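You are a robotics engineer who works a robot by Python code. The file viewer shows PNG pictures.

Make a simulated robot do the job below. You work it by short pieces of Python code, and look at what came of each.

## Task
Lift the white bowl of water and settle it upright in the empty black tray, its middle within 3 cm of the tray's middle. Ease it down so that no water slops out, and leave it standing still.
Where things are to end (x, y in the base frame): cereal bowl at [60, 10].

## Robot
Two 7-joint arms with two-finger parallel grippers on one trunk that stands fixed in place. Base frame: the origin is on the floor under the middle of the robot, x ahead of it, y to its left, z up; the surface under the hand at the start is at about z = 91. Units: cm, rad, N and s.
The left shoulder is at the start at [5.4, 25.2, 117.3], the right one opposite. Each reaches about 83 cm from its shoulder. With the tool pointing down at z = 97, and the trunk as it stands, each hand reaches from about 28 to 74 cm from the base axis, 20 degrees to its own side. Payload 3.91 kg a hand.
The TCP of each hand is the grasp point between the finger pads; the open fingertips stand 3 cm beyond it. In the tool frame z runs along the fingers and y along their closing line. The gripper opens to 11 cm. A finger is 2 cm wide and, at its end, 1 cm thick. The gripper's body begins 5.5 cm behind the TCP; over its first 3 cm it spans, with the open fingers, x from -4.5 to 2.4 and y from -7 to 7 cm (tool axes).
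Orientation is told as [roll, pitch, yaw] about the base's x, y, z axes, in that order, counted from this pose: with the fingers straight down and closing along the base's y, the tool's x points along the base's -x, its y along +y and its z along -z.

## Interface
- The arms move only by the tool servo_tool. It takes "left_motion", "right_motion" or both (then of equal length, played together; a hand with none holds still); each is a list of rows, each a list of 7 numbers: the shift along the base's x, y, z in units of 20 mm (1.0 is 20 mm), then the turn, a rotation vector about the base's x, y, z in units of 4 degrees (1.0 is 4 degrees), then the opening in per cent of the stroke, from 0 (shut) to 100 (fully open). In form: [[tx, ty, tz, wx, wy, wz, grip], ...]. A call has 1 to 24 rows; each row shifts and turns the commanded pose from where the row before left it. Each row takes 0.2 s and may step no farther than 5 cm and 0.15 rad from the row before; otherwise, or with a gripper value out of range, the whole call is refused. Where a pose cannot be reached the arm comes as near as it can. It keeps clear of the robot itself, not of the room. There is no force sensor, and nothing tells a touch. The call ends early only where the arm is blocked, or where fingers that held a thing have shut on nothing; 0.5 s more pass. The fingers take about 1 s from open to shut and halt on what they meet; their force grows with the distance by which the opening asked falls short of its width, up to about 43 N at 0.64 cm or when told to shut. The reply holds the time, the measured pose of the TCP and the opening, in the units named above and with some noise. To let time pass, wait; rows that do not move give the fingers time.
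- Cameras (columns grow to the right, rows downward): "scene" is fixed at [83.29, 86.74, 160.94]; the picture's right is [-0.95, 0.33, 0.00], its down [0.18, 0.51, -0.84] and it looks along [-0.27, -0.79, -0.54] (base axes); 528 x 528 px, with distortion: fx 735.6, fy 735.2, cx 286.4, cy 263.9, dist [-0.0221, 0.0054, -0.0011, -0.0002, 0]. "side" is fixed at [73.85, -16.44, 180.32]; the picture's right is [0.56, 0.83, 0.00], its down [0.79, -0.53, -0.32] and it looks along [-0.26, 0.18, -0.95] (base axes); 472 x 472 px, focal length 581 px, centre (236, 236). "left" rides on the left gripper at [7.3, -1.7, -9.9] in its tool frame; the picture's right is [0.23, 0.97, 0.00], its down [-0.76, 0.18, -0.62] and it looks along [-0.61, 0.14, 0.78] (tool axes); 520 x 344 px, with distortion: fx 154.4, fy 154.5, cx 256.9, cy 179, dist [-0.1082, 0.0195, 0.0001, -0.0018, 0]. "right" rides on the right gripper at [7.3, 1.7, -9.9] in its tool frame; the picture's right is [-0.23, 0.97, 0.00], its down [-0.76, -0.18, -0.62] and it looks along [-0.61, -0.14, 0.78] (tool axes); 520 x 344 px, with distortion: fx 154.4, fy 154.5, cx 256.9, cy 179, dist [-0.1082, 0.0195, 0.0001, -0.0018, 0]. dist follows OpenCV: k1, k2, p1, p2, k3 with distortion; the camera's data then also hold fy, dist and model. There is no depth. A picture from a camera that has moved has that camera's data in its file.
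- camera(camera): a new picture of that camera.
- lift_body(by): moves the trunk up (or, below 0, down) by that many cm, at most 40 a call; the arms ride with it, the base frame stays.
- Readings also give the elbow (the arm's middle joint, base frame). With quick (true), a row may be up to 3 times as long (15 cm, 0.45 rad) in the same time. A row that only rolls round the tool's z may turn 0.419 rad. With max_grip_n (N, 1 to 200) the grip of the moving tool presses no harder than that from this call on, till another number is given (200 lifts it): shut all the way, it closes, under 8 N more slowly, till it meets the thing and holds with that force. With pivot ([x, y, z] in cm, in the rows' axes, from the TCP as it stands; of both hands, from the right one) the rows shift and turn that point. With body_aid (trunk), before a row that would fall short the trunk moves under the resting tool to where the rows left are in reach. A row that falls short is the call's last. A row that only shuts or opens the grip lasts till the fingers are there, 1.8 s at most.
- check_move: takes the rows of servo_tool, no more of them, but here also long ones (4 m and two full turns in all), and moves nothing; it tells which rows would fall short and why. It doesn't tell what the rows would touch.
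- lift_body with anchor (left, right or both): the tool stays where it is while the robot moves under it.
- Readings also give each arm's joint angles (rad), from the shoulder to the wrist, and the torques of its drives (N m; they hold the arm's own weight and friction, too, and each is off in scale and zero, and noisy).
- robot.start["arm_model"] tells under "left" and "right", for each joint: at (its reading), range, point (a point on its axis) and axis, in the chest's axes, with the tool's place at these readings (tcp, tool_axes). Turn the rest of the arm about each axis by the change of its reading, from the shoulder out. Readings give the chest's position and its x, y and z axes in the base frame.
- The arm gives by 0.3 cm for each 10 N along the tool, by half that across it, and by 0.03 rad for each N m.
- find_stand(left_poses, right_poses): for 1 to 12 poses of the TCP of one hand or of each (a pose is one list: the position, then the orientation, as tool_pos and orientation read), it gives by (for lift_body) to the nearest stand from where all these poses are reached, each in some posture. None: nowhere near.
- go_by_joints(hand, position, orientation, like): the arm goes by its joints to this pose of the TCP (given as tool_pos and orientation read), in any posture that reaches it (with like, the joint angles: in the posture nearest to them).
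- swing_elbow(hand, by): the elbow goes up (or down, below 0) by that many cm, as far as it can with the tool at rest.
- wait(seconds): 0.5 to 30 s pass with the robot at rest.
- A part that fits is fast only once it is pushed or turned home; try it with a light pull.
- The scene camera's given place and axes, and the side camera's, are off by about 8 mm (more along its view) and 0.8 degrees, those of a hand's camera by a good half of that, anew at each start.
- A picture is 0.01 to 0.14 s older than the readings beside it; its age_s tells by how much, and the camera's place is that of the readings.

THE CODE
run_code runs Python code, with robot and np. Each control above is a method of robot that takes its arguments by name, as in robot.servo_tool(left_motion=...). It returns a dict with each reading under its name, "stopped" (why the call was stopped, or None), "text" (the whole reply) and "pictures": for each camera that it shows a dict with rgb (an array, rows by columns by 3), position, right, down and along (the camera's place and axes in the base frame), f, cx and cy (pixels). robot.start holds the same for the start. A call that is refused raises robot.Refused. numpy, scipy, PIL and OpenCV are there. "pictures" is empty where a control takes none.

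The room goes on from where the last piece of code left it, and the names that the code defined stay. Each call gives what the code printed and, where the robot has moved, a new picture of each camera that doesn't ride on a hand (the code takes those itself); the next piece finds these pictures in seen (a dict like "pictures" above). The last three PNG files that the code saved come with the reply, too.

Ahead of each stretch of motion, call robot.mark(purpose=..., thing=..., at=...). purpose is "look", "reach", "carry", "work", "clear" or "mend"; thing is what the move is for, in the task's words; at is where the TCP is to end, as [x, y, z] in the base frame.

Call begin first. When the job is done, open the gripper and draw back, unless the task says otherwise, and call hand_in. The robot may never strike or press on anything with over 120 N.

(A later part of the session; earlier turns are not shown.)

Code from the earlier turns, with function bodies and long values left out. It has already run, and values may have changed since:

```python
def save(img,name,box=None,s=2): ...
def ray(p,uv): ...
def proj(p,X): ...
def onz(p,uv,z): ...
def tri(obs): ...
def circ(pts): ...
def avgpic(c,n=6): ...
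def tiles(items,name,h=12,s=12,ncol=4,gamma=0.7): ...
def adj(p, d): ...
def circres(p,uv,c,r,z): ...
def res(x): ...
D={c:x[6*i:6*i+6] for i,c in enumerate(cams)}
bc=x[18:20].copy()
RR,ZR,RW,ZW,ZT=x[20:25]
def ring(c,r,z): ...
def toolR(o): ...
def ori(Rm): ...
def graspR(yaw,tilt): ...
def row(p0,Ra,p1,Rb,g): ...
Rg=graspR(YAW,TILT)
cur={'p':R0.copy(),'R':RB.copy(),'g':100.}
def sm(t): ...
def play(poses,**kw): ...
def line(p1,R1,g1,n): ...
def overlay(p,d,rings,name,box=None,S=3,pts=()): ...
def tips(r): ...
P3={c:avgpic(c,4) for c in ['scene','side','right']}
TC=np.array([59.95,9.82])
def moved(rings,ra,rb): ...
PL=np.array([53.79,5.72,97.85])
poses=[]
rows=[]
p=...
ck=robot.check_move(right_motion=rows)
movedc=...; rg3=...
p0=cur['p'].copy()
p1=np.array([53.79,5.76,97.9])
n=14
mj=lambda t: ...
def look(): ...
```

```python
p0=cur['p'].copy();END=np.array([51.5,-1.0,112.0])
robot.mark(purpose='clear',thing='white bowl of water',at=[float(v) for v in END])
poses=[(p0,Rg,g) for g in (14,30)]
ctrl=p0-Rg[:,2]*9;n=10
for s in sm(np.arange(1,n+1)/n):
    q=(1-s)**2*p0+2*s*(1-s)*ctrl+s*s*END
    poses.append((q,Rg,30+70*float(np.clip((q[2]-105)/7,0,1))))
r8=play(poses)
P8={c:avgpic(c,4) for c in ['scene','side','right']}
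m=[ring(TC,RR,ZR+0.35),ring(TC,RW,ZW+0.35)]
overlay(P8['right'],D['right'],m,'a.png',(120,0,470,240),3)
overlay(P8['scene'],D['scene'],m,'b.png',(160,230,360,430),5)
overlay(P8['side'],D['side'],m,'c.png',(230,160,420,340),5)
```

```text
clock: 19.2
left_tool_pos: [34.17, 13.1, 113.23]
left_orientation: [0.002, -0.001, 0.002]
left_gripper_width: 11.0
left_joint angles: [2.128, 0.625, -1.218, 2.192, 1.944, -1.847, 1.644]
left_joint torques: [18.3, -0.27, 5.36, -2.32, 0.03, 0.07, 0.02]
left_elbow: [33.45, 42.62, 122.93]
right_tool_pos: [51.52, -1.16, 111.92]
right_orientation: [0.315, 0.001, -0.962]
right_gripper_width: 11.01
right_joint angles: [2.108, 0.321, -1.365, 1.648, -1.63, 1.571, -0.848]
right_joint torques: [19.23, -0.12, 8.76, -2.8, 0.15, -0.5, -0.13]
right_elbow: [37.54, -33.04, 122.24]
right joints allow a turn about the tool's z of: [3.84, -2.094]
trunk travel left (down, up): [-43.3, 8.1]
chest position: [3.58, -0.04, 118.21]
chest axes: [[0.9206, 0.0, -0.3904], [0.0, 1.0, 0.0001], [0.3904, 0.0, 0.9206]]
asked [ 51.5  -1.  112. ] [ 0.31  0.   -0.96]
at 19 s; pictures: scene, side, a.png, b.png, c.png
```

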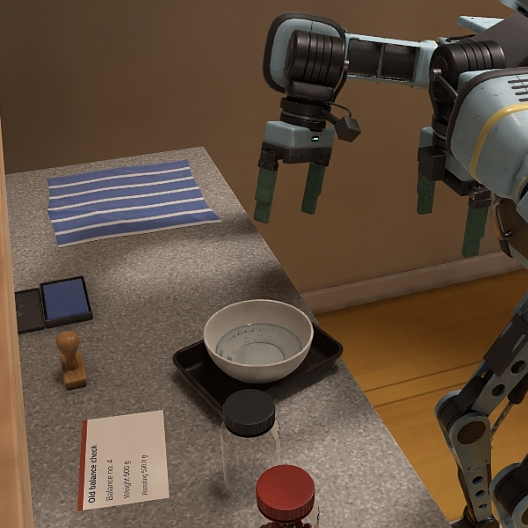

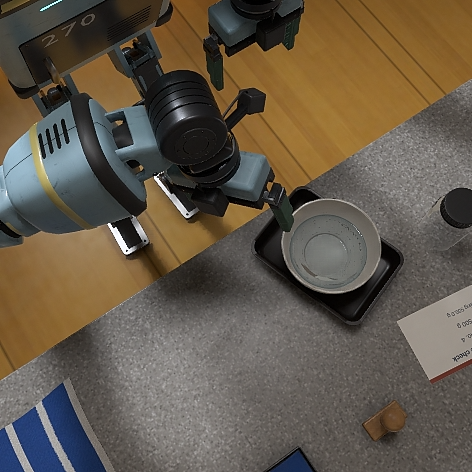

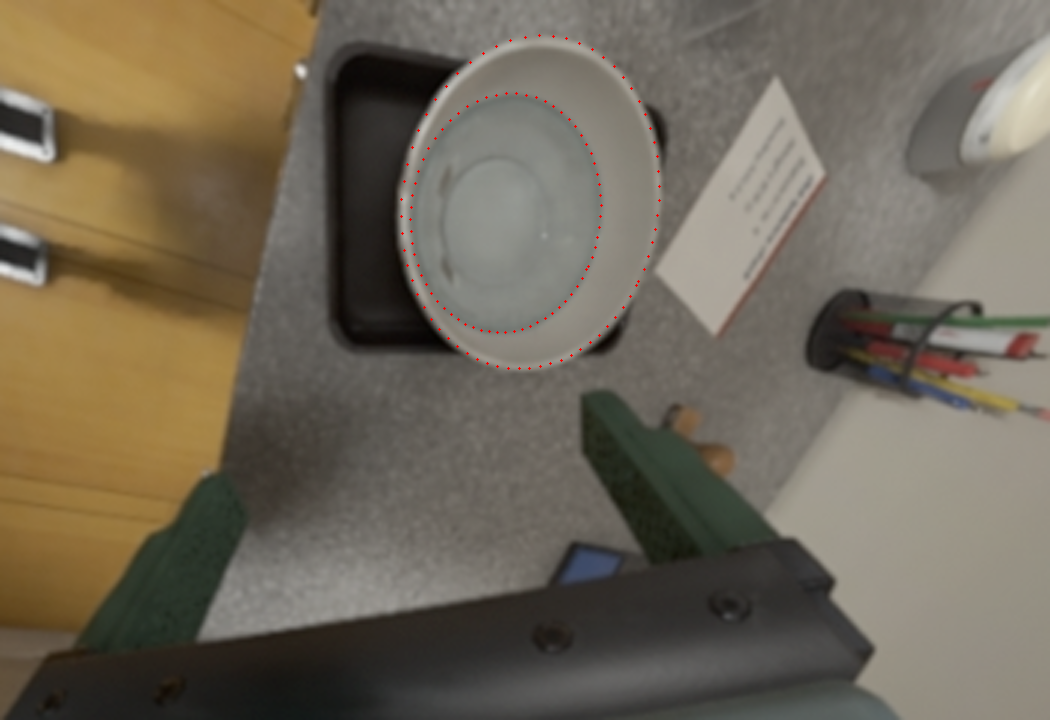

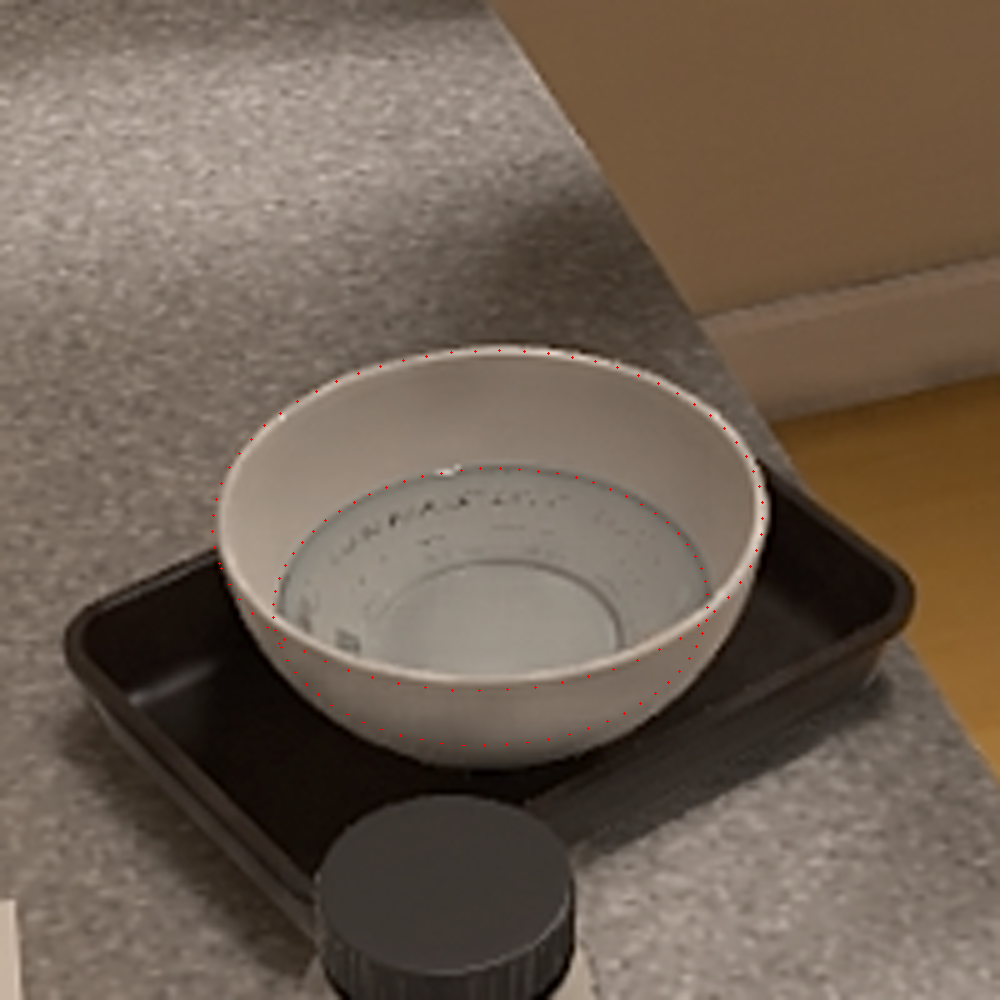

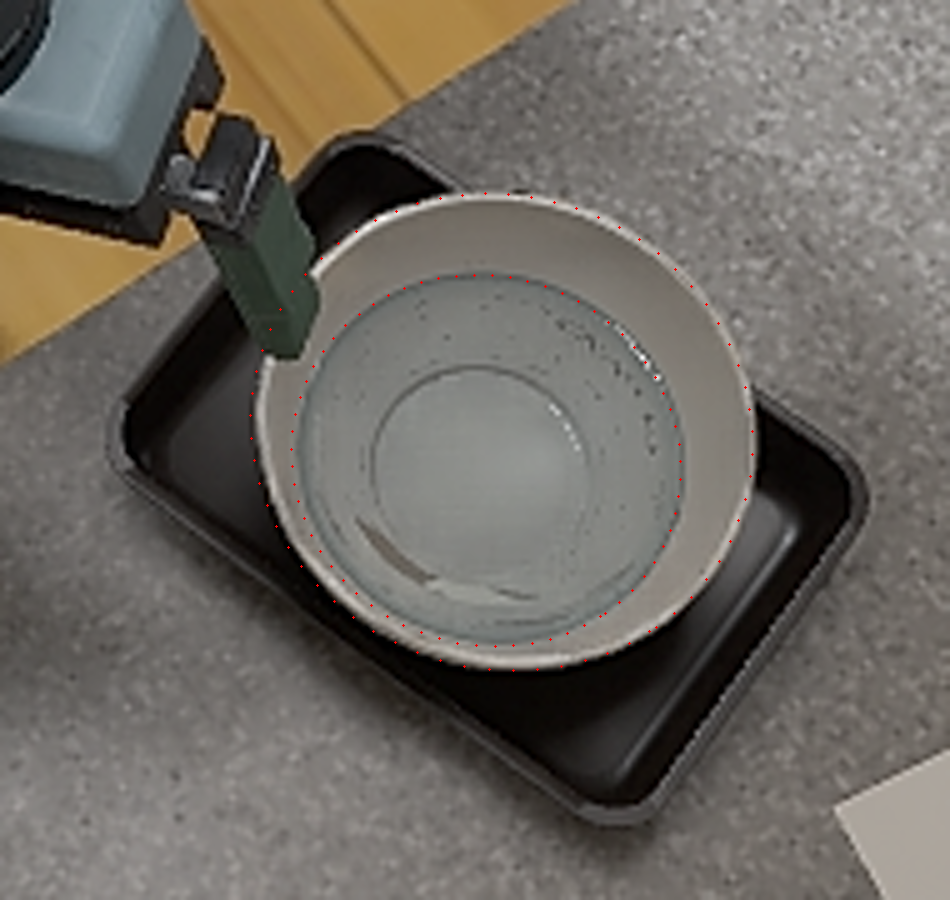

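Request:
hand_in()

```text
Handed in.
```

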